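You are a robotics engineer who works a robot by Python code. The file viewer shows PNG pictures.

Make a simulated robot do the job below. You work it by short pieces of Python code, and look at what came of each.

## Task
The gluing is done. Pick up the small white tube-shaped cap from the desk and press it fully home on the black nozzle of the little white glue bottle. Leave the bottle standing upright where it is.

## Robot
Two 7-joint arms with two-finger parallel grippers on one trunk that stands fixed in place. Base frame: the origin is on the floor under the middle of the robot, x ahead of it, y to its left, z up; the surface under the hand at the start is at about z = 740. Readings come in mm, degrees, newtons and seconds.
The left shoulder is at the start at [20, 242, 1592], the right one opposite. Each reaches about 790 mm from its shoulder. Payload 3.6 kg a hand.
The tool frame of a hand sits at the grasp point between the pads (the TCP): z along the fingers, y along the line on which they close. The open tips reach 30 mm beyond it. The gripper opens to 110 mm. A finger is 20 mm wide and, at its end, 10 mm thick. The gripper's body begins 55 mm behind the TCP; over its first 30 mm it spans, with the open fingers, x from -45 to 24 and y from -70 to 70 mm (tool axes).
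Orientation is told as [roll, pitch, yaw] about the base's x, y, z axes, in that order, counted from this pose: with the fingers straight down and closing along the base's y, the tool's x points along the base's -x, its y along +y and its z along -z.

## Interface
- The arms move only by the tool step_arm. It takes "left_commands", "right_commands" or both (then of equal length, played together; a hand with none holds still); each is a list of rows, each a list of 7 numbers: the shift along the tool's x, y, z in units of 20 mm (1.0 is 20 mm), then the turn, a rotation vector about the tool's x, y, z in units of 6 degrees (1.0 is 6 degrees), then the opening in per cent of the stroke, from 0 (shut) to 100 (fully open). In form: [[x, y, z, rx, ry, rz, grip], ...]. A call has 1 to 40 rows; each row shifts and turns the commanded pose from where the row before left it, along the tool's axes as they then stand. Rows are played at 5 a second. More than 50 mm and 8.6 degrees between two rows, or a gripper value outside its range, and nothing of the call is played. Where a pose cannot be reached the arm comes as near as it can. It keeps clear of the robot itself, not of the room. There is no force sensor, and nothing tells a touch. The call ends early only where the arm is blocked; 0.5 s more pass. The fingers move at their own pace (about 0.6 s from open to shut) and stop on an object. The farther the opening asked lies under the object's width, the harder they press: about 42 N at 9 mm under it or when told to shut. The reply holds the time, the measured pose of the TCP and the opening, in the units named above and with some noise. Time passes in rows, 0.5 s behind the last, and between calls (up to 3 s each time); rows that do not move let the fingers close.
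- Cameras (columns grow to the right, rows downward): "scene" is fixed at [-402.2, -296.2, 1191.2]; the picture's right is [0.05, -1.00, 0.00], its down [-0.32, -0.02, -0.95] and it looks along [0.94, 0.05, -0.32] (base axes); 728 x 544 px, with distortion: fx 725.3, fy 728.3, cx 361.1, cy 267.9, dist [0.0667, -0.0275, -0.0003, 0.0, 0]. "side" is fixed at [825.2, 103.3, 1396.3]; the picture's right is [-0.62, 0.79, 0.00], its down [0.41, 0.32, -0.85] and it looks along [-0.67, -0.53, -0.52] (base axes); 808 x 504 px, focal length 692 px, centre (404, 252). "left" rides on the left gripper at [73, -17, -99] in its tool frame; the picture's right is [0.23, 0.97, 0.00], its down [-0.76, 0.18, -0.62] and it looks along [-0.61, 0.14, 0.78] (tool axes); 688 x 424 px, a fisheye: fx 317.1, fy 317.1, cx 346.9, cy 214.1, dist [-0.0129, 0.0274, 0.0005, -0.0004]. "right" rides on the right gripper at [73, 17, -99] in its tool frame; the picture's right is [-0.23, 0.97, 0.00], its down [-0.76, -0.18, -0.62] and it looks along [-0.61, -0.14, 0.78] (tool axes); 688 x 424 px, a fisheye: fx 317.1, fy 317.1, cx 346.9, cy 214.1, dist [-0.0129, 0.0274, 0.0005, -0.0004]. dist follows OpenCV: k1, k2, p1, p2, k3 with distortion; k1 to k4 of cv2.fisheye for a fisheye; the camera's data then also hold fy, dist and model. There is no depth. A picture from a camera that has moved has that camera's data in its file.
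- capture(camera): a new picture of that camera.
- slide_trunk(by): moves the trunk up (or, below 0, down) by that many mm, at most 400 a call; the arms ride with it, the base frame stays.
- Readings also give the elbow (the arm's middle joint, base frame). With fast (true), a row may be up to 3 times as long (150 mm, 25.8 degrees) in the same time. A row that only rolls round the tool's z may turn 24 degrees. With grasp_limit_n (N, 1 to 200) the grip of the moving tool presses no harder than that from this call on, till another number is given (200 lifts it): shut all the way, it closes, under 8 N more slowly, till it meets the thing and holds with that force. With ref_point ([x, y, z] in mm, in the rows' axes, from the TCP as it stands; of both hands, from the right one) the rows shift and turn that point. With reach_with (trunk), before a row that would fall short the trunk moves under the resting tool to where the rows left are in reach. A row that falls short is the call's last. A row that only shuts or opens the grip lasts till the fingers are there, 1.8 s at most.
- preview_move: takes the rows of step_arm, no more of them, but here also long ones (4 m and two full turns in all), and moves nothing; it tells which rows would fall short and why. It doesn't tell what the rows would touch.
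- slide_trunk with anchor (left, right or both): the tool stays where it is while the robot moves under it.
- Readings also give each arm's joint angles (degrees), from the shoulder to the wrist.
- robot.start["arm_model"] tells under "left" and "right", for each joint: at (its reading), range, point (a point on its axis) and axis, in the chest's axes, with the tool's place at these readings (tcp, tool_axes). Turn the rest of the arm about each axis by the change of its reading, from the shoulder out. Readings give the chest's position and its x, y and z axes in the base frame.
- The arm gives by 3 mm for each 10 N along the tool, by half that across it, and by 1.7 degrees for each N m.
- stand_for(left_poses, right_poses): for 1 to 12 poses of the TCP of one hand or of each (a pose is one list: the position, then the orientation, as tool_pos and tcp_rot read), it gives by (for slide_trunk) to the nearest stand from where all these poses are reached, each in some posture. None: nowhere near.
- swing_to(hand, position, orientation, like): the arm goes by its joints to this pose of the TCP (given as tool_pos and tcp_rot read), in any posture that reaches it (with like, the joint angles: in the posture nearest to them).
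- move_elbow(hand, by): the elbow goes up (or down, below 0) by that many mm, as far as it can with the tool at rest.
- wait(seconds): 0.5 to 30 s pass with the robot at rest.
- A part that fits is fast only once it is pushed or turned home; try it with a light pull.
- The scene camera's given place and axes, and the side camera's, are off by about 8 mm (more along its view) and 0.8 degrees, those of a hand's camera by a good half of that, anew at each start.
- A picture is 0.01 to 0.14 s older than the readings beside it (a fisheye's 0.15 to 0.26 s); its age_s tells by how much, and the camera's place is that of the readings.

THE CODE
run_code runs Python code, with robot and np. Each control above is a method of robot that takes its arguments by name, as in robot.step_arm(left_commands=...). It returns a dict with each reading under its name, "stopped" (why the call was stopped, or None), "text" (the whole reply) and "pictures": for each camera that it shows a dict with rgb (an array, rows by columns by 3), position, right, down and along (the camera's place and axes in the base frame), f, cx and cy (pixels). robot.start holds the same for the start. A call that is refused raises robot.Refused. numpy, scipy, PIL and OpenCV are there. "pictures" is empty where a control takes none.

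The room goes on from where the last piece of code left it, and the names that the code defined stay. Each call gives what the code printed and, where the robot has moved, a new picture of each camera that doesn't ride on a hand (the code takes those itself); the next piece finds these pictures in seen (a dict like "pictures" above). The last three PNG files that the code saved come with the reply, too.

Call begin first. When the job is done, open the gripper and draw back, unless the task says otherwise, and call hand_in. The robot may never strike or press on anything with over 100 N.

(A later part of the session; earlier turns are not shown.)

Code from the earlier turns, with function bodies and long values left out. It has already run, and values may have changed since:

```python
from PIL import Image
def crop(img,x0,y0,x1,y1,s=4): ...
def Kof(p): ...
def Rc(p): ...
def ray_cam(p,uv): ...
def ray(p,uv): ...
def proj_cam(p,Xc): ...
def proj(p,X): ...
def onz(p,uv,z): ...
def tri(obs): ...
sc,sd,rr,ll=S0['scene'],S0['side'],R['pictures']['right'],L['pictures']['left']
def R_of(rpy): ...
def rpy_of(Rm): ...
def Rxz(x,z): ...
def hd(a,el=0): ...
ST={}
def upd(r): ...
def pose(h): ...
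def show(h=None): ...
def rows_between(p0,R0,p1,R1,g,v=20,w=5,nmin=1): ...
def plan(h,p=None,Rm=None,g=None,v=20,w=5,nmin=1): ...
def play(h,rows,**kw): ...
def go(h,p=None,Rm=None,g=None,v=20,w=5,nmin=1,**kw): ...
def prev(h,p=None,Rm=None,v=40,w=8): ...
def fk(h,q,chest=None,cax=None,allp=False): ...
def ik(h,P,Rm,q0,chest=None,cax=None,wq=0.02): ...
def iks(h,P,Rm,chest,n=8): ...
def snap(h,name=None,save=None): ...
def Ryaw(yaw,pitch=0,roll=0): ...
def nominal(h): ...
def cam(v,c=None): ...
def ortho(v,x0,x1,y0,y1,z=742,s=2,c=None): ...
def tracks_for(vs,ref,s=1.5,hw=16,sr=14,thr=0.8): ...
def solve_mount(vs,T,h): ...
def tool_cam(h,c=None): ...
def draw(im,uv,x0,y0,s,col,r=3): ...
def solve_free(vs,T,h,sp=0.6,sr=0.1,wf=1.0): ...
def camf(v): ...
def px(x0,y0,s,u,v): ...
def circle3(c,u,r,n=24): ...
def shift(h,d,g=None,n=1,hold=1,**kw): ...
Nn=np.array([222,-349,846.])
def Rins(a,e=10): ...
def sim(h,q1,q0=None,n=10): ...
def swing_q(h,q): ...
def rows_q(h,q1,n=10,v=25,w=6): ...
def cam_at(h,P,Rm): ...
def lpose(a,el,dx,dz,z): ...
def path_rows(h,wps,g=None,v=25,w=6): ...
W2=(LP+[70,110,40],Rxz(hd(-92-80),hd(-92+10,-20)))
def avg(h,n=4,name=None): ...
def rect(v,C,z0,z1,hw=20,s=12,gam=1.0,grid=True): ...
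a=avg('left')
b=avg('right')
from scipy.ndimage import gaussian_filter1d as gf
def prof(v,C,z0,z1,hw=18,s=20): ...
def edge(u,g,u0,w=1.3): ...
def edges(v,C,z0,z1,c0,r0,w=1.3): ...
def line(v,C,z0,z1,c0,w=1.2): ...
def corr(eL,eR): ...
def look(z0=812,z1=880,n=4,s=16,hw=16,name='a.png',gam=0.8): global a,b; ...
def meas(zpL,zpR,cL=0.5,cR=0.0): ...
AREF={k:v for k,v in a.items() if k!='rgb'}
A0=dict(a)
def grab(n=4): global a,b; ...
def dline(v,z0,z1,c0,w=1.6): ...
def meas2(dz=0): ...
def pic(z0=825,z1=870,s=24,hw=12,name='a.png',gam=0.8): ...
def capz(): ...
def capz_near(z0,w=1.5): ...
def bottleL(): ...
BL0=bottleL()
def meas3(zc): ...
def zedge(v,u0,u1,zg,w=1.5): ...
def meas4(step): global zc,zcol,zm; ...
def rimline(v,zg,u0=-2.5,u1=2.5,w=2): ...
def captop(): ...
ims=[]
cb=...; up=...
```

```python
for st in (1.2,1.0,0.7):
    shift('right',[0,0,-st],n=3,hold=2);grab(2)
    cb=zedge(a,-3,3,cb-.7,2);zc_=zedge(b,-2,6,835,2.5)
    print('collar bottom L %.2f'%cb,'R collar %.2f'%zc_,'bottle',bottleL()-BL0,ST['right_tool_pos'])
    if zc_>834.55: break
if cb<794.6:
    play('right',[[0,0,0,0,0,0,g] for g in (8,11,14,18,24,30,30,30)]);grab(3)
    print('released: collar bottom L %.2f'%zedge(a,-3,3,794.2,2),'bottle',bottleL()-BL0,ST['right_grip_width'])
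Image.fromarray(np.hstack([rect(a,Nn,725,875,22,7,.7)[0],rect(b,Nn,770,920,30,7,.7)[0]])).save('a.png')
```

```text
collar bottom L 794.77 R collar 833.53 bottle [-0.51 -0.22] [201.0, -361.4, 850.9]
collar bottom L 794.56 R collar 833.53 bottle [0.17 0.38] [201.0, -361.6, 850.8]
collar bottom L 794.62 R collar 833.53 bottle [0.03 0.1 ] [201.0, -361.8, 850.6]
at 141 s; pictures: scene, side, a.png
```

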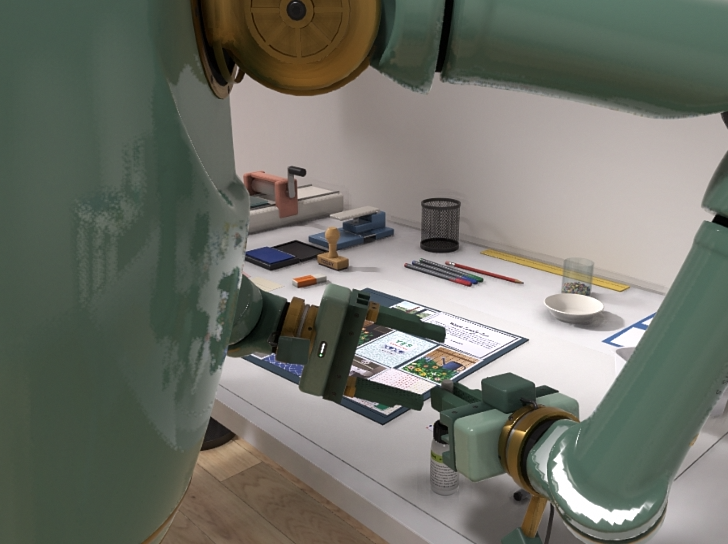

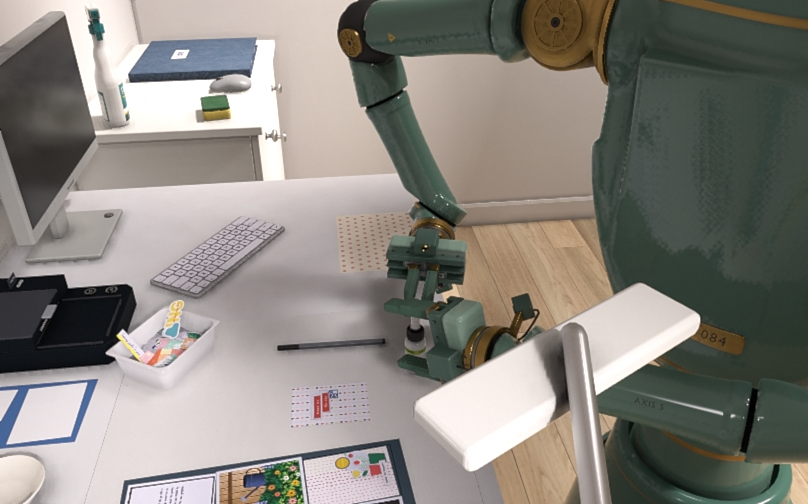

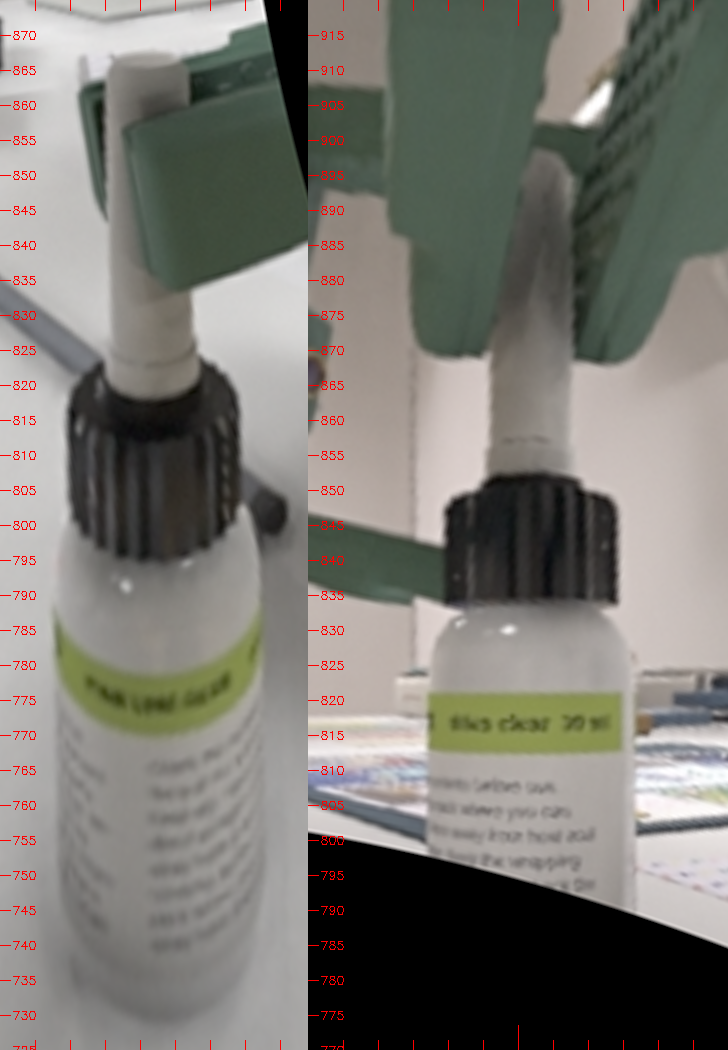

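```python
for st in (0.8,0.7,0.7):
    shift('right',[0,0,-st],n=3,hold=2);grab(2)
    cb=zedge(a,-3,3,794.3,2);zc_=zedge(b,-2,6,834.3,2.5)
    print('collar bottom L %.2f'%cb,'R collar %.2f'%zc_,'bottle',bottleL()-BL0,ST['right_tool_pos'])
    if zc_>833.8: break
play('right',[[0,0,0,0,0,0,g] for g in (8,11,14,18,24,30,30,30)]);grab(3)
print('released: collar bottom L %.2f'%zedge(a,-3,3,794.2,2),'bottle',bottleL()-BL0,ST['right_grip_width'])
Image.fromarray(np.hstack([rect(a,Nn,725,875,22,7,.7)[0],rect(b,Nn,770,920,30,7,.7)[0]])).save('a.png')
```

```text
collar bottom L 794.56 R collar 833.50 bottle [-0.01 -0.01] [201.0, -361.8, 850.6]
collar bottom L 794.56 R collar 833.51 bottle [-0.17 -0.06] [201.0, -361.9, 850.4]
collar bottom L 794.24 R collar 833.58 bottle [-0.42 -0.31] [200.2, -362.0, 849.9]
released: collar bottom L 794.43 bottle [0.29 0.25] 33.0
at 147 s; pictures: scene, side, a.png
```

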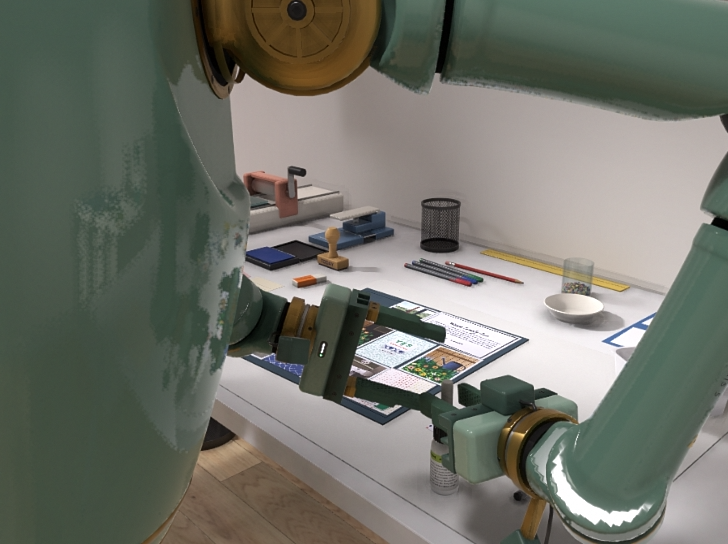

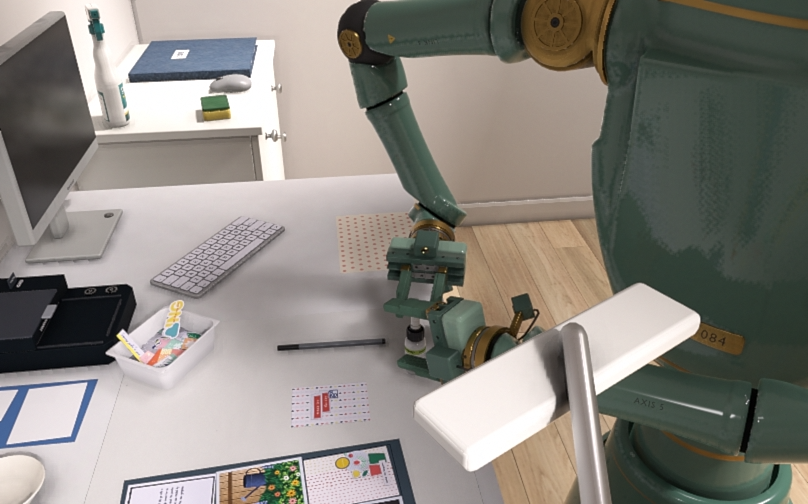

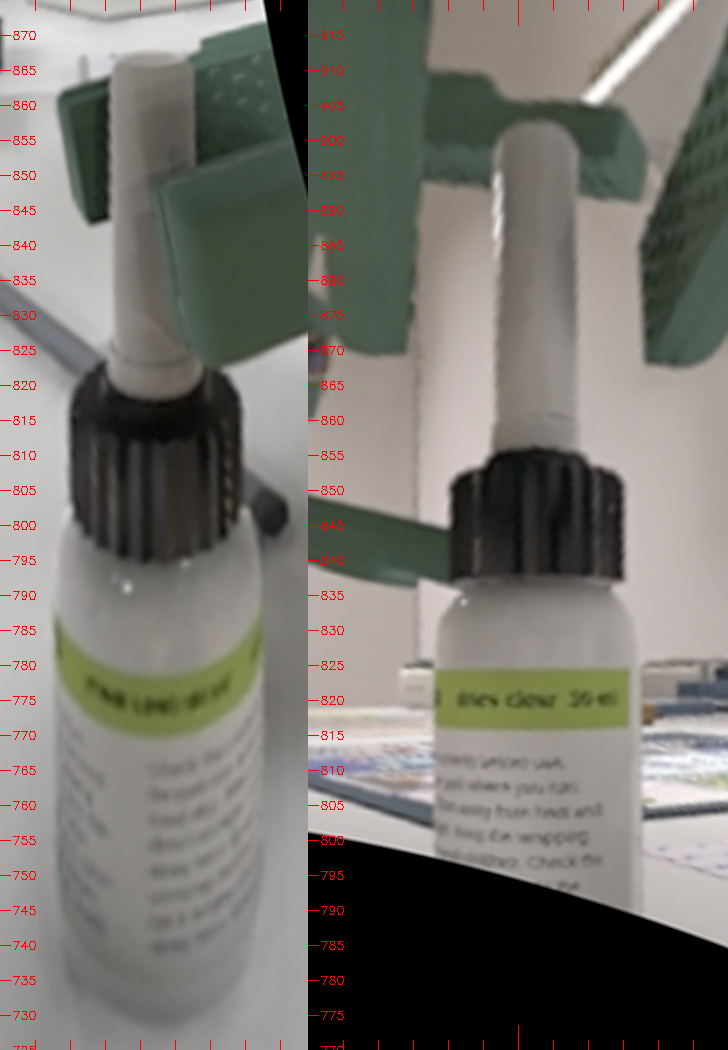

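```python
shift('right',-35*hd(28)+[0,0,-4],n=5,hold=3);show('right')
a=dict(AREF,rgb=avg('left',8)['rgb']);b2=avg('right',8)
cb=zedge(a,-3,3,794.2,2);print('collar bottom',cb,'cap edge',zedge(a,-2,2.5,818,1.5)-cb,'(touching about 23.2)','rim line',rimline(a,822.7,w=1.5)-cb)
for z0,z1,r0 in [(765,778,15),(806,812,12.4),(826,832,5.9),(834,842,5.8),(845,855,5.7)]:
    print(z0,np.round(edges(a,Nn,z0,z1,0.1,r0),2))
Image.fromarray(np.hstack([rect(A0,Nn,790,875,16,12,.7)[0],rect(a,Nn,790,875,16,12,.7)[0],rect(b2,Nn,786,871,20,12,.7)[0]])).save('a.png')
```

```text
right [ 169.4 -377.7  841.6] [  0.8 -80.3  27.2] w 33.0 q [  13.1   83.8 -107.6  106.5   36.1   97.4  -55.4] el [  63.2 -546.8 1144.5]
collar bottom 794.551193104137 cap edge 23.53824486882513 (touching about 23.2) rim line 28.398806895863004
765 [ 0.8  29.71]
806 [ 0.35 24.81]
826 [ 0.27 11.67]
834 [ 0.11 11.65]
845 [-0.  11.6]
at 149 s; pictures: scene, side, a.png
```

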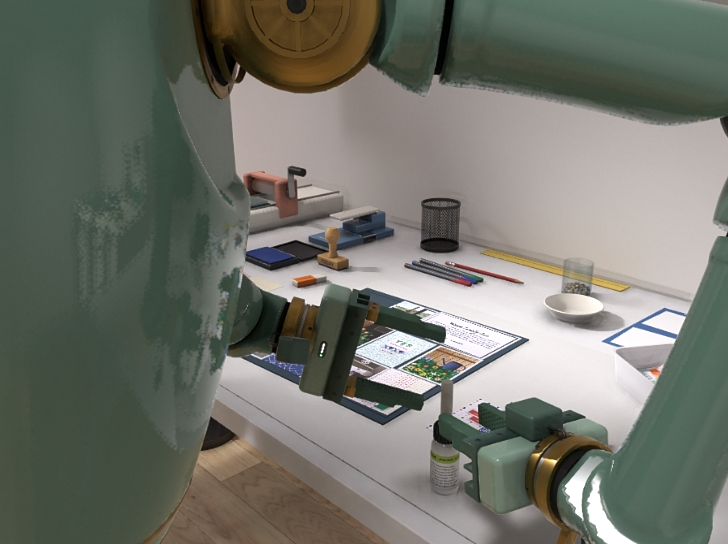

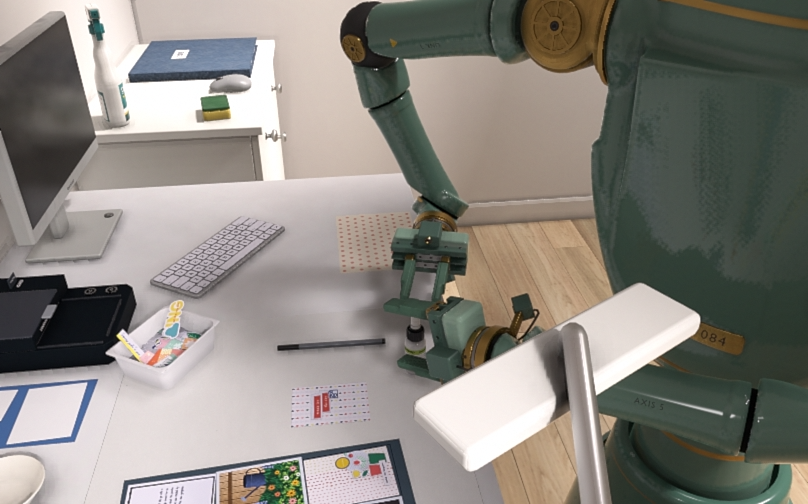

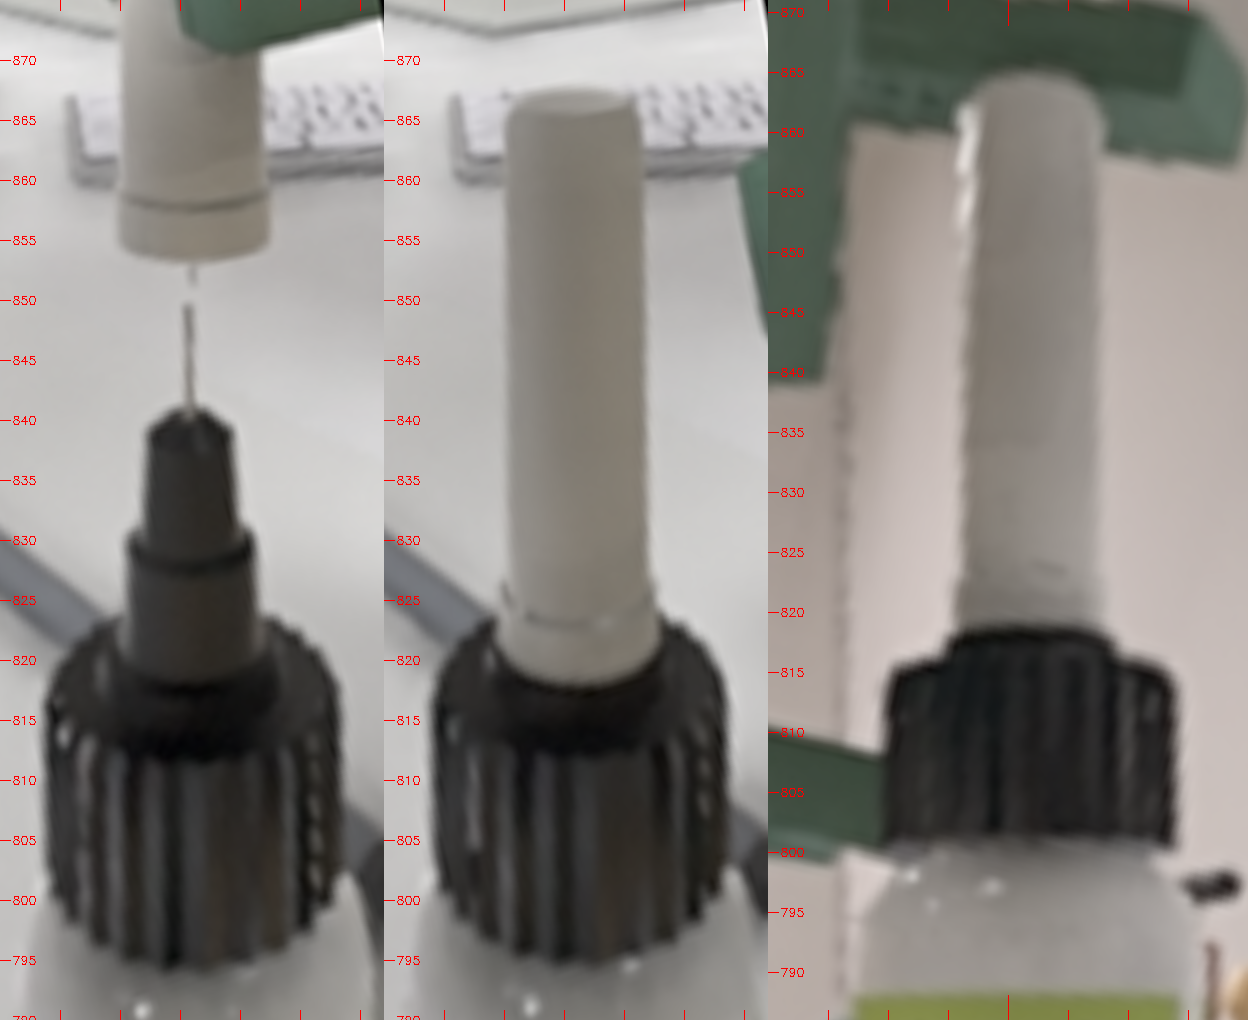

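```python
P,Rm=pose('right')
rows=path_rows('right',[(P+[-12,-30,8],Rm),(P+[10,-130,90],Rm)],g=30,v=15)
print(robot.preview_move(right_commands=rows)['text']);r=play('right',rows+[[0,0,0,0,0,0,100]]*3);show('right')
P,Rm=pose('left')
rows=path_rows('left',[(P+[25,45,15],Rm),(W2[0]+[10,30,30],W2[1])],g=65,v=15)
print(robot.preview_move(left_commands=rows)['text']);r=play('left',rows+[[0,0,0,0,0,0,100]]*3);show('left')
upd(robot.wait(seconds=3))
s1=avg('scene',4)['rgb'] if False else robot.capture(camera='scene')['pictures']['scene']['rgb'];s2=robot.capture(camera='side')['pictures']['side']['rgb']
Image.fromarray(np.vstack([np.hstack([crop(im,400,350,640,520,3) for im in(sc['rgb'],s1)]),np.hstack([crop(im,220,285,460,440,3) for im in(sd['rgb'],s2)])])).save('a.png')
```

```text
every row is in reach
right [ 177.8 -509.3  933.9] [  0.3 -80.6  27.9] w 110.0 q [  12.5  102.7 -103.4   99.2   24.5  108.4  -35.8] el [  55.5 -553.8 1249.6]
every row is in reach
left [ 358.2 -170.2  909.3] [-70.1   0.1   8.1] w 110.1 q [ 36.2  10.7 -67.5 101.5  59.8 -38.9  80.9] el [225.5 271.3 939.3]
at 159 s; pictures: scene, side, a.png
```

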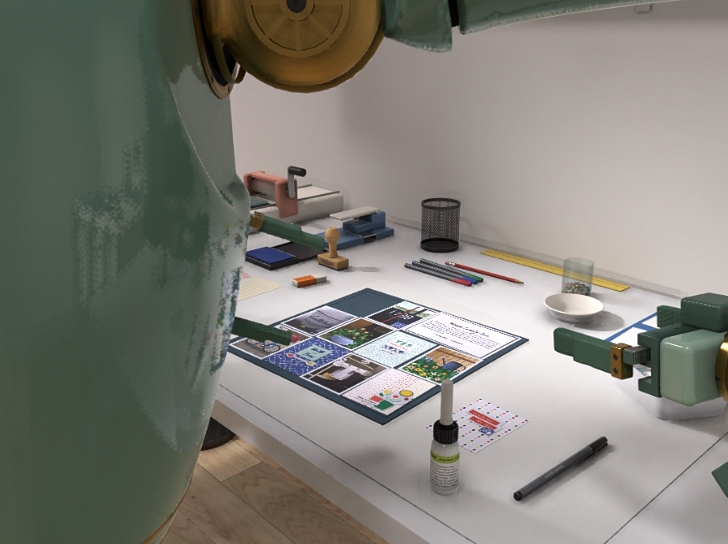

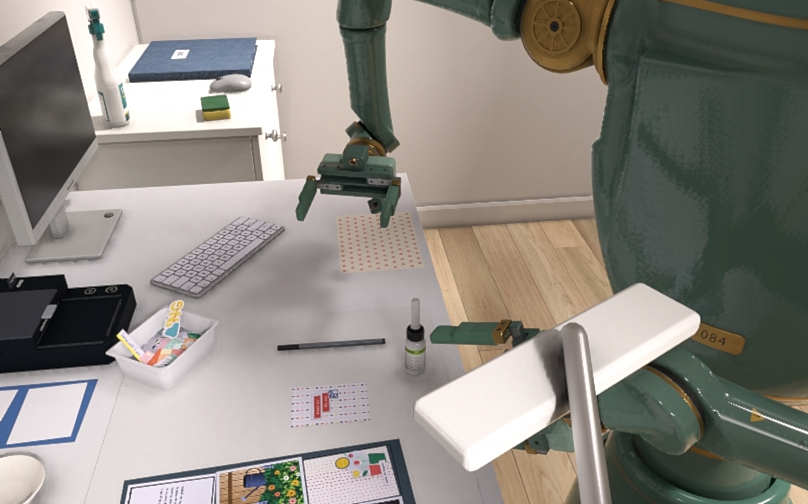

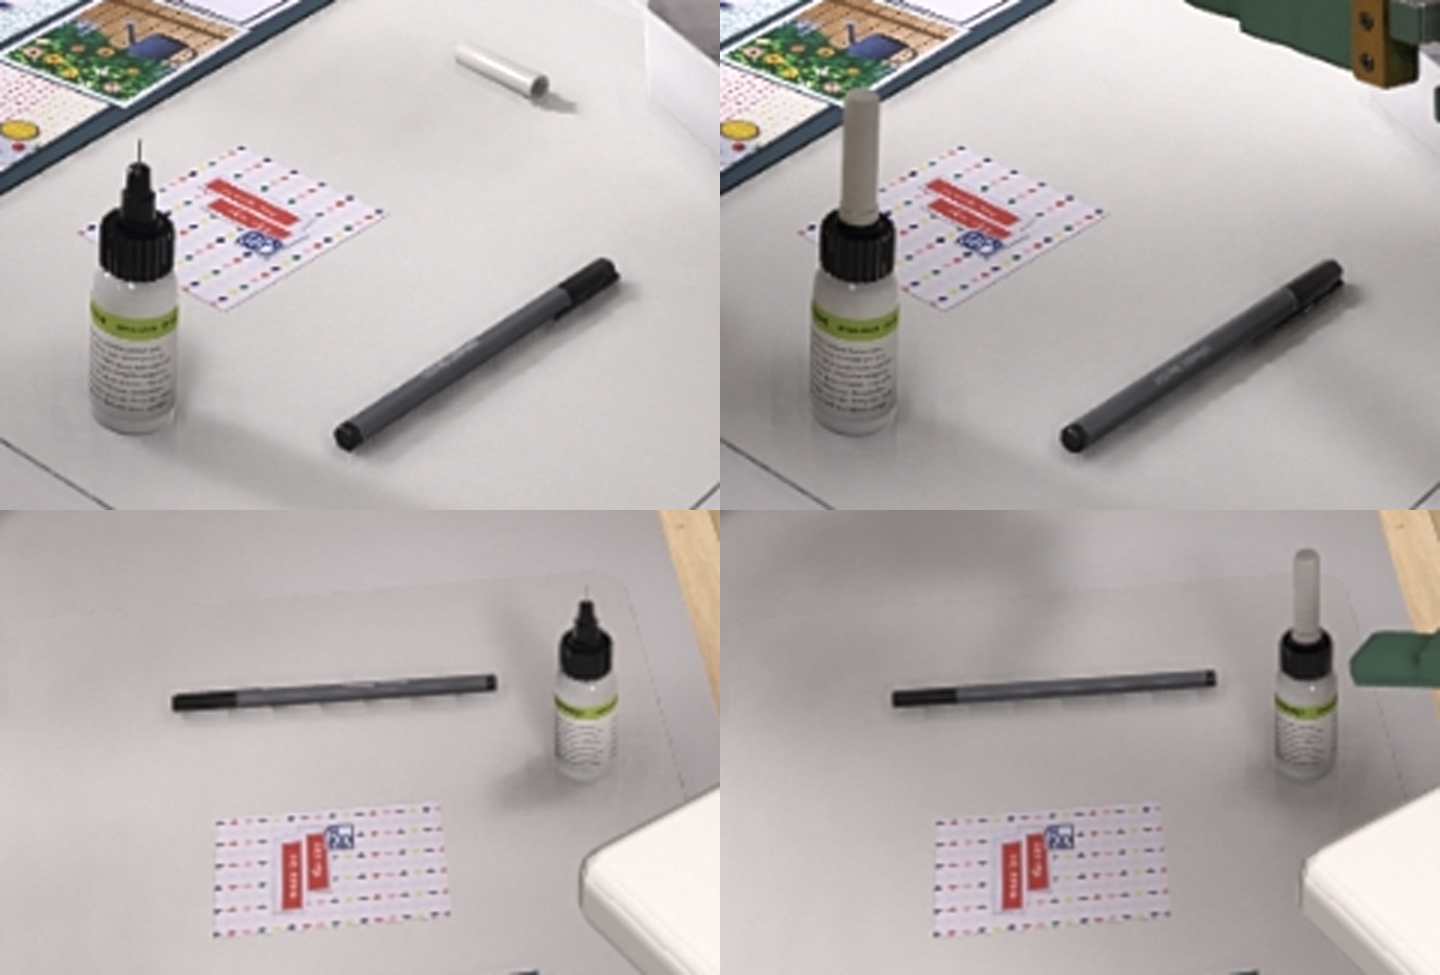

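Request:
hand_in()

```text
Handed in.
```

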